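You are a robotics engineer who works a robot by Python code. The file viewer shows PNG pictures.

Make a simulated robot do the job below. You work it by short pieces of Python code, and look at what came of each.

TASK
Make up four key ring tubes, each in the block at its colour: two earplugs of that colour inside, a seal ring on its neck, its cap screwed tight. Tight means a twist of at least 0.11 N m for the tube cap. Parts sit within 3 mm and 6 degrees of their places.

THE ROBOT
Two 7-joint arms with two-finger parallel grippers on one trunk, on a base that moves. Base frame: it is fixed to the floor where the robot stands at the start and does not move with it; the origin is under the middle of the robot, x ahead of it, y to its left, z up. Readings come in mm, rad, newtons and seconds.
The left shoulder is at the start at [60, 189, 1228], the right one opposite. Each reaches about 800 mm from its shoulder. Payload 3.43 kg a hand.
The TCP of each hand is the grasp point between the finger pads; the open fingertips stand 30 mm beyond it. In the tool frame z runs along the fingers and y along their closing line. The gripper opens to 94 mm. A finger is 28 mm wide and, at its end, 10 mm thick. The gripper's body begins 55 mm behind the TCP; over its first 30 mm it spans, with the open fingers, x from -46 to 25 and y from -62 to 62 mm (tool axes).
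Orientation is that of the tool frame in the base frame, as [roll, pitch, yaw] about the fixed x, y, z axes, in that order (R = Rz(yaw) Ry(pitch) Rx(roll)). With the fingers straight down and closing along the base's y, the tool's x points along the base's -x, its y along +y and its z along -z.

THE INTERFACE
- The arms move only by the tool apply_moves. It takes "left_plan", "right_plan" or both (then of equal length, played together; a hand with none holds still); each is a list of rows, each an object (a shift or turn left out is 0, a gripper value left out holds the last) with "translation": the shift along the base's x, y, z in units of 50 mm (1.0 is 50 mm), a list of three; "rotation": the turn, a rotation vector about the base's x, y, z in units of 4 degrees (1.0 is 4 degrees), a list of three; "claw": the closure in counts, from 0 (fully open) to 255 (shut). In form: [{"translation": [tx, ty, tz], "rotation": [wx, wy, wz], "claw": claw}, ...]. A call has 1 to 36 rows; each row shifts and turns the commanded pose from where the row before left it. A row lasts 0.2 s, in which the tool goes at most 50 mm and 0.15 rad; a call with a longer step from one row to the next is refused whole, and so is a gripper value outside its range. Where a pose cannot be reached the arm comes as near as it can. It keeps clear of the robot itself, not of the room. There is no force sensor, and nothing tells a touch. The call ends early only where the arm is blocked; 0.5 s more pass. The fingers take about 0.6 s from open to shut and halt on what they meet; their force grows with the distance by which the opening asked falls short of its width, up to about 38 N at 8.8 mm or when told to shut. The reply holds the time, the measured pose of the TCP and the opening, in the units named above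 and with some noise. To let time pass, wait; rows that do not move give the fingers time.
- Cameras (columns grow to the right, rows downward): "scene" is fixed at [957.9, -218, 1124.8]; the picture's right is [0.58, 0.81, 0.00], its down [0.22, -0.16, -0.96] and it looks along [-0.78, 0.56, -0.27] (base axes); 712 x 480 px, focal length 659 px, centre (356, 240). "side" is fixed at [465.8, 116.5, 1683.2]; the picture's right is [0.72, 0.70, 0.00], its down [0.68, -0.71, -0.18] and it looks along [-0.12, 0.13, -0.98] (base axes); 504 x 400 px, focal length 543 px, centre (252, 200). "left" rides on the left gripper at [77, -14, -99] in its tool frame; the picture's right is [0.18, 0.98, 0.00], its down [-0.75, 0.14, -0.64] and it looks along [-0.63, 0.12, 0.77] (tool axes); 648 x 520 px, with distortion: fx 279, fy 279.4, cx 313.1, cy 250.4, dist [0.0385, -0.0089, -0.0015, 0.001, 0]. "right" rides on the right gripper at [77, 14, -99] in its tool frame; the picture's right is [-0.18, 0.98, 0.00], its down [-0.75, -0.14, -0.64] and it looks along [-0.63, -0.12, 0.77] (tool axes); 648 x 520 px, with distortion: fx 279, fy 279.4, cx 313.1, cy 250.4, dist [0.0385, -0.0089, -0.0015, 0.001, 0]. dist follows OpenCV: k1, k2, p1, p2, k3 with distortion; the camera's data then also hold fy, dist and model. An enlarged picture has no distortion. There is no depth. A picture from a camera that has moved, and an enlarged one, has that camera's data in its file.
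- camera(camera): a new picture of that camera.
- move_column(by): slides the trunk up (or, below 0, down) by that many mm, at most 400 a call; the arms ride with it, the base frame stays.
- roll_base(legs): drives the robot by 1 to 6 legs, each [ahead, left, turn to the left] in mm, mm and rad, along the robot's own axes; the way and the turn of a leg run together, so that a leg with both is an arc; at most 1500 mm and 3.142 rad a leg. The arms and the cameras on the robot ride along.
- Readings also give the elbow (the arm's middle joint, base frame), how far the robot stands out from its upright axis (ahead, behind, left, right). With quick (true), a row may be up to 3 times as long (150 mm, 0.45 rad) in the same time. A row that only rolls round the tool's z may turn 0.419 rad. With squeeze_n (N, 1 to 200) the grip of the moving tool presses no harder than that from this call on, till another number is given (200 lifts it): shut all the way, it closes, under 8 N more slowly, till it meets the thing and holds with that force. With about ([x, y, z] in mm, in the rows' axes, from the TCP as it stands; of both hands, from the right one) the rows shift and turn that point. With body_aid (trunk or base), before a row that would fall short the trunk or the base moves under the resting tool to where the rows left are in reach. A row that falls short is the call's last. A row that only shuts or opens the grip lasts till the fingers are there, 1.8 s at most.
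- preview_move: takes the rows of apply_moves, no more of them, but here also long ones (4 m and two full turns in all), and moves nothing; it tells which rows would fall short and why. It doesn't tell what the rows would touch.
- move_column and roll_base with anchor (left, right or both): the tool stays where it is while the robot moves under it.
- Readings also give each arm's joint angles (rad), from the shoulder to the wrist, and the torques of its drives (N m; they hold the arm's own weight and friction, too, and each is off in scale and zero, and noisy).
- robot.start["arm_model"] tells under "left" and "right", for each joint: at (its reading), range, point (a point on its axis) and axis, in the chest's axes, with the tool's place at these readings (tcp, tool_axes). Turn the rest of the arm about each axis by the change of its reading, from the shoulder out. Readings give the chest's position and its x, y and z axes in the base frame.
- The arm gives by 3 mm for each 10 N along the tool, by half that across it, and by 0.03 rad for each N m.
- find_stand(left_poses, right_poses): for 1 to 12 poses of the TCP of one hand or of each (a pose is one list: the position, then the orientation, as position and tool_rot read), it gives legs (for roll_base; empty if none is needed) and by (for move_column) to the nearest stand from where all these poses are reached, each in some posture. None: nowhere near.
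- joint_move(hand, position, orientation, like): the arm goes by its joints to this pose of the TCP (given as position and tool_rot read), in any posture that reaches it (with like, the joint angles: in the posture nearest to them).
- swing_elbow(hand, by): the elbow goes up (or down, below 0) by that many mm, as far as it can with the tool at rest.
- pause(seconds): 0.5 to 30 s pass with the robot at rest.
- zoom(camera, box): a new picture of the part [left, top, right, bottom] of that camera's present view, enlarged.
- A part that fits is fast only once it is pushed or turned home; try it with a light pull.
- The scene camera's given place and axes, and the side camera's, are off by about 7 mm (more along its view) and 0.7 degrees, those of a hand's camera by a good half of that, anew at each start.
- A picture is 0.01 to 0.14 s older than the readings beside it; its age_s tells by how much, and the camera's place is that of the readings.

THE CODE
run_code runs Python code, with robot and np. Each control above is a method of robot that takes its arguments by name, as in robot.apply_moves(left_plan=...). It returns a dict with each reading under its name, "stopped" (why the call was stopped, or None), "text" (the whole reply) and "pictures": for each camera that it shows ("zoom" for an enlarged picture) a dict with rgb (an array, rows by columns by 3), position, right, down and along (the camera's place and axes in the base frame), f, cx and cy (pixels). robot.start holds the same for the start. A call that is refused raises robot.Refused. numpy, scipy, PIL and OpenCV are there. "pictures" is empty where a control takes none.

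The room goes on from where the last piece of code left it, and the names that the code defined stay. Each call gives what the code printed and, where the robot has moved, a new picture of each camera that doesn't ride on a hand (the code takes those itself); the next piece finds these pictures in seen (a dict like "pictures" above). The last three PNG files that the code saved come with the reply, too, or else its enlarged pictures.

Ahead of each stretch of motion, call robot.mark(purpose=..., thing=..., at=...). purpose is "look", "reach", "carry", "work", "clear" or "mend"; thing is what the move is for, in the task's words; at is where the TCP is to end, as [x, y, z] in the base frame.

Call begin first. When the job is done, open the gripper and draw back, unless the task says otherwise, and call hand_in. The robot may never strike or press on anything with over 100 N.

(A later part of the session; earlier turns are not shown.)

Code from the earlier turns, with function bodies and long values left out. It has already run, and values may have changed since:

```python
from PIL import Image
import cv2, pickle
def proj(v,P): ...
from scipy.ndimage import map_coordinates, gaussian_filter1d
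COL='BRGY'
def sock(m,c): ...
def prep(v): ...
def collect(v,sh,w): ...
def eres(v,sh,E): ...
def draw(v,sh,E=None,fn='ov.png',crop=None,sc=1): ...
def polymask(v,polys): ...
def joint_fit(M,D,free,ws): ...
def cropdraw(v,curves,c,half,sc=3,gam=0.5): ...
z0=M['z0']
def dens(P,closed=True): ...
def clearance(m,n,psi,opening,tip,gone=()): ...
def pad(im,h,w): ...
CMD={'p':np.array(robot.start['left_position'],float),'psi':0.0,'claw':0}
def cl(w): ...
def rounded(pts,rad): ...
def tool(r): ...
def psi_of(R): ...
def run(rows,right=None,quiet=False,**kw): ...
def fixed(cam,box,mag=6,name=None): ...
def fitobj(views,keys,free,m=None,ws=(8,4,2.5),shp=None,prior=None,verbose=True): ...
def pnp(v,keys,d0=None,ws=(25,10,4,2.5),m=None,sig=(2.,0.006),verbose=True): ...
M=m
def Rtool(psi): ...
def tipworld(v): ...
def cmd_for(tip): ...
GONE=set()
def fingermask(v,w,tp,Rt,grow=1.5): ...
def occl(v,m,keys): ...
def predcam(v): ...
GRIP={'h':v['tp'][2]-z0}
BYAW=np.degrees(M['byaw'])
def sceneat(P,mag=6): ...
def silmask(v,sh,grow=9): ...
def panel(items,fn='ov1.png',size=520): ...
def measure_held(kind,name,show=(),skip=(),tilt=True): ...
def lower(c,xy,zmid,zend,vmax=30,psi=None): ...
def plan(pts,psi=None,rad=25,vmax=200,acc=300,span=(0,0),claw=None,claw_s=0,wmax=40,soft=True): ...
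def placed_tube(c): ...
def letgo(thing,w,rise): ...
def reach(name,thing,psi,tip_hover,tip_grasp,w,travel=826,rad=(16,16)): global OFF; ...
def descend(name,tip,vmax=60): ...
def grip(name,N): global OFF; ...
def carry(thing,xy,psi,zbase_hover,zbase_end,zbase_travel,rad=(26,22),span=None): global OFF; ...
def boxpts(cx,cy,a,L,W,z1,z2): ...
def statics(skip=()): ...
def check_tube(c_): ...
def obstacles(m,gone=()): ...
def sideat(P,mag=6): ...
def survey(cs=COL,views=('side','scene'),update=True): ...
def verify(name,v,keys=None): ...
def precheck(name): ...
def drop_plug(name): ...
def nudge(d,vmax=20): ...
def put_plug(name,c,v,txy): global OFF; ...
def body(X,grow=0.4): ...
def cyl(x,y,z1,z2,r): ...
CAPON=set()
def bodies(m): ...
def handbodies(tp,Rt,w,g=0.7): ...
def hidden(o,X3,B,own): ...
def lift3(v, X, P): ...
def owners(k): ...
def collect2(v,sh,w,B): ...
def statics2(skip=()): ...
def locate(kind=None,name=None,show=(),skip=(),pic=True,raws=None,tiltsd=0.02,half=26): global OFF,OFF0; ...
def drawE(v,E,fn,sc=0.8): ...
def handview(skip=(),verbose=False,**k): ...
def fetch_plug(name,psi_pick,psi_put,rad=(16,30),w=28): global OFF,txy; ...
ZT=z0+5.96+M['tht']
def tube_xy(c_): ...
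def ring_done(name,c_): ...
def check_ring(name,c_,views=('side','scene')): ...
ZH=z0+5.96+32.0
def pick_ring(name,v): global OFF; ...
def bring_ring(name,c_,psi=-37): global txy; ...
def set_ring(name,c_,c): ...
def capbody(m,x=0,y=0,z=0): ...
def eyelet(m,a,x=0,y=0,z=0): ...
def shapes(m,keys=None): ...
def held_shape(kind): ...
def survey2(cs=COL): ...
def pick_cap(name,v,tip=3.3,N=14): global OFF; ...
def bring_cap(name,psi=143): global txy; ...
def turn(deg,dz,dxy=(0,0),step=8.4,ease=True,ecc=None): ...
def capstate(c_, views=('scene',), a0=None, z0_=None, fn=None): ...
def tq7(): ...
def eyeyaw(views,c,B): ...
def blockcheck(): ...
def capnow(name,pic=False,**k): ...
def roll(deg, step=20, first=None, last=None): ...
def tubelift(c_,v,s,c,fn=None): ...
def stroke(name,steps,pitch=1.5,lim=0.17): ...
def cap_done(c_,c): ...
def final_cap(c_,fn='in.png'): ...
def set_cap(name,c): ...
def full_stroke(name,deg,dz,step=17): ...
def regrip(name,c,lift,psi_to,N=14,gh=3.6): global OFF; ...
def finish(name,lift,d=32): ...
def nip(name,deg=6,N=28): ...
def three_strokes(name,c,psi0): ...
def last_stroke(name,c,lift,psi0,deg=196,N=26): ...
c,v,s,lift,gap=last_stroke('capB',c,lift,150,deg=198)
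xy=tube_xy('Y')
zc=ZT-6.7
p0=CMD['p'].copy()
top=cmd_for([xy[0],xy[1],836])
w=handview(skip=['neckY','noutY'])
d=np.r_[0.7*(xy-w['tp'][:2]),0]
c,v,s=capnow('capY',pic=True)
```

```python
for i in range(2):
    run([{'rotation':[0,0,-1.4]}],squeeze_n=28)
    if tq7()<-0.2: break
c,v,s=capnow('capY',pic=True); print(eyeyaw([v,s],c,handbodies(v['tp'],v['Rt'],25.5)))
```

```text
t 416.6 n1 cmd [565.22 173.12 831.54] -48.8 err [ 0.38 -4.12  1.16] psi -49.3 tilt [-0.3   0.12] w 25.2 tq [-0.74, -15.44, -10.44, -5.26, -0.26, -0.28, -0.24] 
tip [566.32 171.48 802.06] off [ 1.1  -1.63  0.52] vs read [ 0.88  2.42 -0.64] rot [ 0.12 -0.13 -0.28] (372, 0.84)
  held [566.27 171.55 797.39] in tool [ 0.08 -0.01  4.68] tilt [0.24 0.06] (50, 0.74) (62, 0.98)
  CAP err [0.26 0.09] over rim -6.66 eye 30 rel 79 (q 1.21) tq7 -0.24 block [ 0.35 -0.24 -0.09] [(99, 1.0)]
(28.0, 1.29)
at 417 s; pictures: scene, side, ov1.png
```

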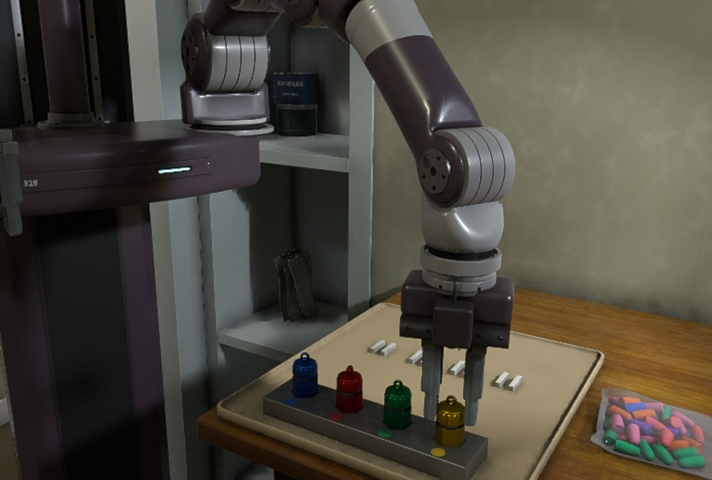

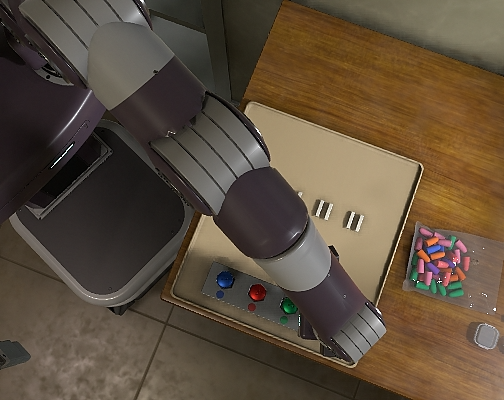

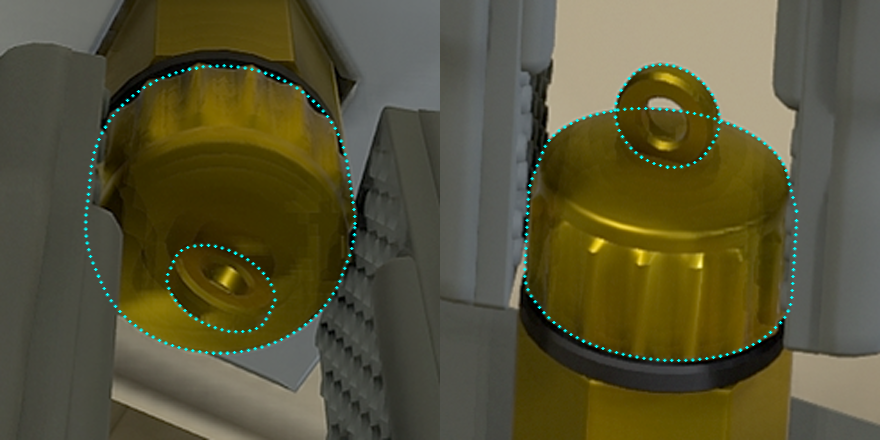

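```python
end=np.array([400.,310.,985.])
robot.mark(purpose='clear',thing='yellow cap',at=end.tolist())
p0=CMD['p'].copy()
run([{'claw':cl(38)}]+plan([p0+[0,0,75],end],psi=0,rad=35,span=(40,10),claw=0,claw_s=40,soft=False),squeeze_n=200)
for c_ in COL:
    M['cap%sz'%c_]=ZT-6.75-z0; final_cap(c_,fn=None)
print(blockcheck())
a=fixed('scene',[255,340,495,480],4); b=fixed('side',[165,95,500,375],3)
Image.fromarray(a['rgb']).save('f1.png'); Image.fromarray(b['rgb']).save('f2.png')
m=fitobj([b],['bar%d'%i for i in range(8)],['bar%d%s'%(i,q) for i in range(8) for q in 'uv'],ws=(5,2.5),verbose=False)
print('bars moved',max(abs(m['bar%d%s'%(i,q)]-M['bar%d%s'%(i,q)]) for i in range(8) for q in 'uv'))
```

```text
t 420.0 n14 cmd [400. 310. 985.] -0.0 err [-0.1 -1.4  2.9] psi -0.8 tilt [-0.11  0.04] w 94.0 tq [-0.26, -8.68, -8.82, -4.23, -0.11, 0.04, -0.02] 
  capped B [-0.18  0.35] over rim -6.85 eye 56.0 [(20, 0.75), (74, 0.96)]
  capped R [-0.1  0.2] over rim -6.79 eye 108.0 [(32, 0.91), (79, 0.94)]
  capped G [ 0.04 -0.05] over rim -6.68 eye 29.0 [(27, 0.63), (83, 0.94)]
  capped Y [ 0.1  -0.12] over rim -6.68 eye 30.0 [(34, 0.62), (95, 0.91)]
(array([ 0.34, -0.24, -0.09]), [(84, 1.0)])
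bars moved 1.0646738069390835
at 420 s; pictures: scene, side, f1.png, f2.png
```

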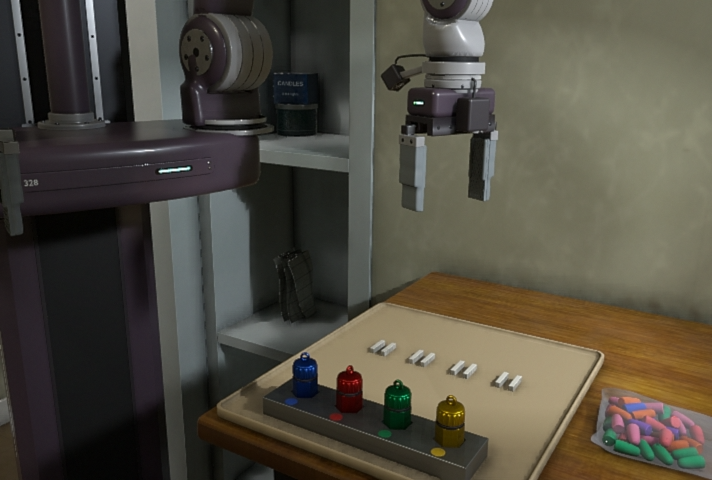

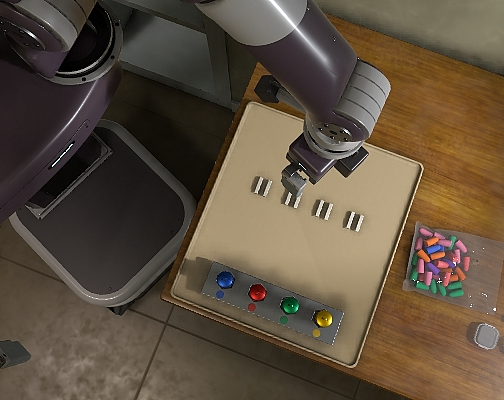

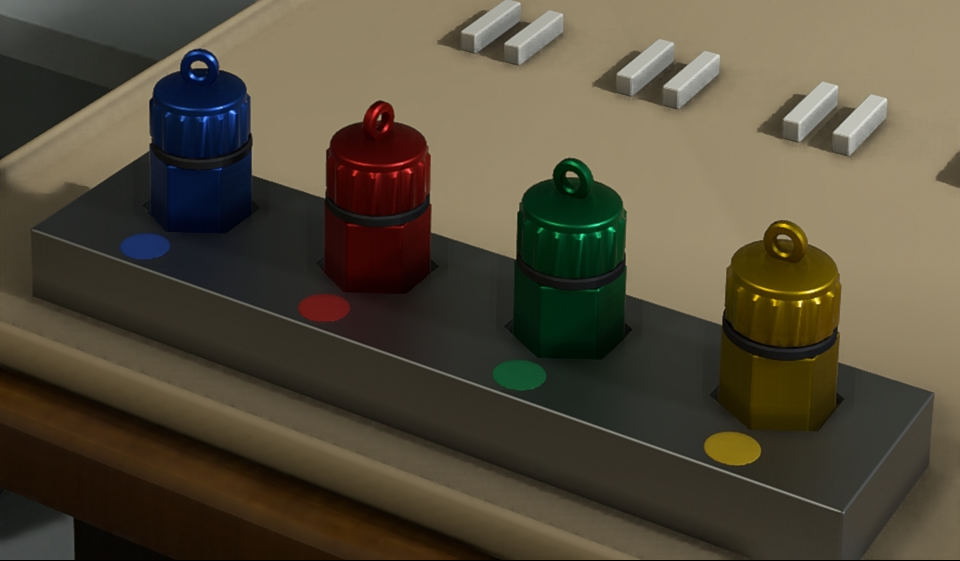

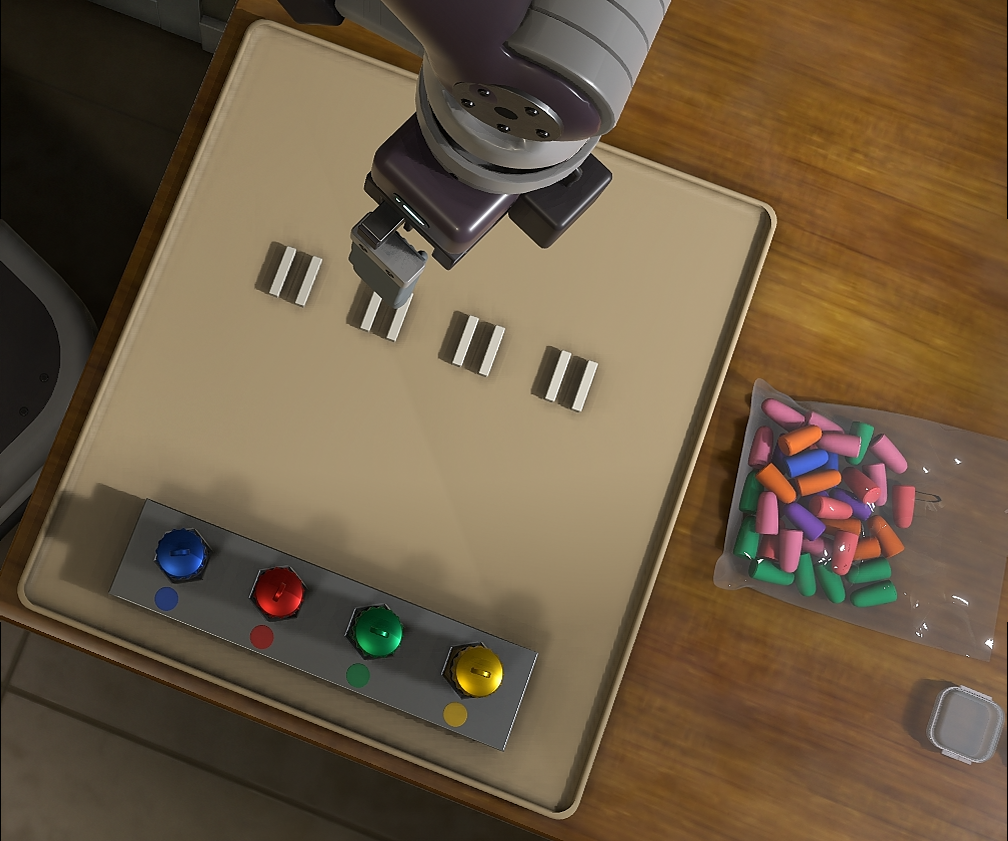

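```python
def hexedges(s,c_):
    x,y=tube_xy(c_); lab=prep(s); zs=np.linspace(z0+22.5,ZH-2.0,14)
    # find the vertical edges of the hex along a line across the view
    vd=np.array([x,y])-s['position'][:2]; vd/=np.linalg.norm(vd); lat=np.array([vd[1],-vd[0]]); t=np.arange(-16,16.01,0.05); prof=0
    for z in zs:
        X=np.c_[x+t*lat[0]-10*vd[0],y+t*lat[1]-10*vd[1],np.full(len(t),z)]; u=proj(s,X)-0.5
        prof=prof+np.stack([map_coordinates(lab[...,j],[u[:,1],u[:,0]],order=1) for j in range(3)],1)/len(zs)
    g=np.linalg.norm(gaussian_filter1d(prof,3,axis=0,order=1),axis=1)
    from scipy.signal import find_peaks
    pk=find_peaks(g,prominence=0.03)[0]; pk=pk[np.argsort(-g[pk])[:6]]; pk.sort()
    return t[pk],g[pk],np.degrees(np.arctan2(-vd[1],-vd[0]))
ims=[]
for c_ in COL:
    s=sceneat([*tube_xy(c_),795]); t,g,az=hexedges(s,c_)
    inner=[q for q in t if 3<abs(q)<11]; R_=M['ta']/np.cos(np.pi/6)
    print(c_,'az %.1f'%az,t,g,'yaw vs socket',[round((az+np.degrees(np.arcsin(q/R_))-30-BYAW+30)%60-30,1) for q in inner])
    q=proj(s,[*tube_xy(c_),797])[0].astype(int); ims.append(cv2.resize((255*(s['rgb'][max(q[1]-190,0):q[1]+190,q[0]-125:q[0]+125]/255.)**0.6).astype(np.uint8),(300,456)))
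Image.fromarray(np.hstack(ims)).save('f1.png')
```

```text
B az -30.8 [-13.25  -8.75  -6.3    4.35   5.1   13.3 ] [0.99 1.23 0.12 0.17 0.45 1.87] yaw vs socket [np.float64(-3.5), np.float64(8.8), np.float64(-5.4), np.float64(-2.1)]
R az -35.1 [-13.4   -7.8    5.55   6.3   13.4   15.15] [1.26 1.16 0.13 0.34 1.81 0.12] yaw vs socket [np.float64(-2.8), np.float64(-4.3), np.float64(-0.8)]
G az -39.8 [-14.5  -13.45  -7.05   6.85  13.4   15.25] [0.13 0.91 0.99 0.36 1.15 0.13] yaw vs socket [np.float64(-3.7), np.float64(-2.9)]
Y az -44.9 [-13.55  -6.05   7.15   7.75  13.45  15.05] [1.38 1.44 0.33 0.65 1.94 0.17] yaw vs socket [np.float64(-4.1), np.float64(-6.6), np.float64(-3.6)]
at 420 s; pictures: f1.png
```

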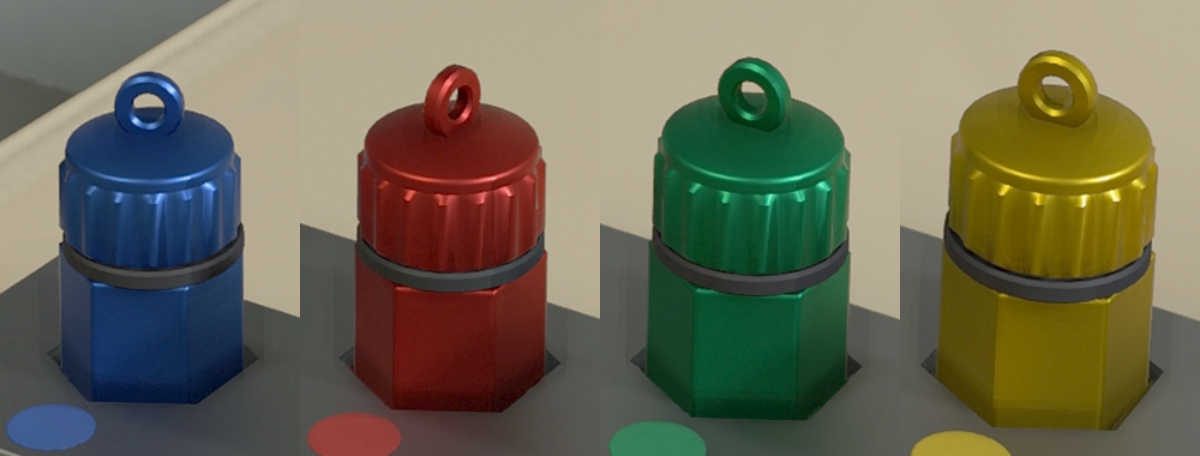

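Request:
hand_in()

```text
Handed in.
```

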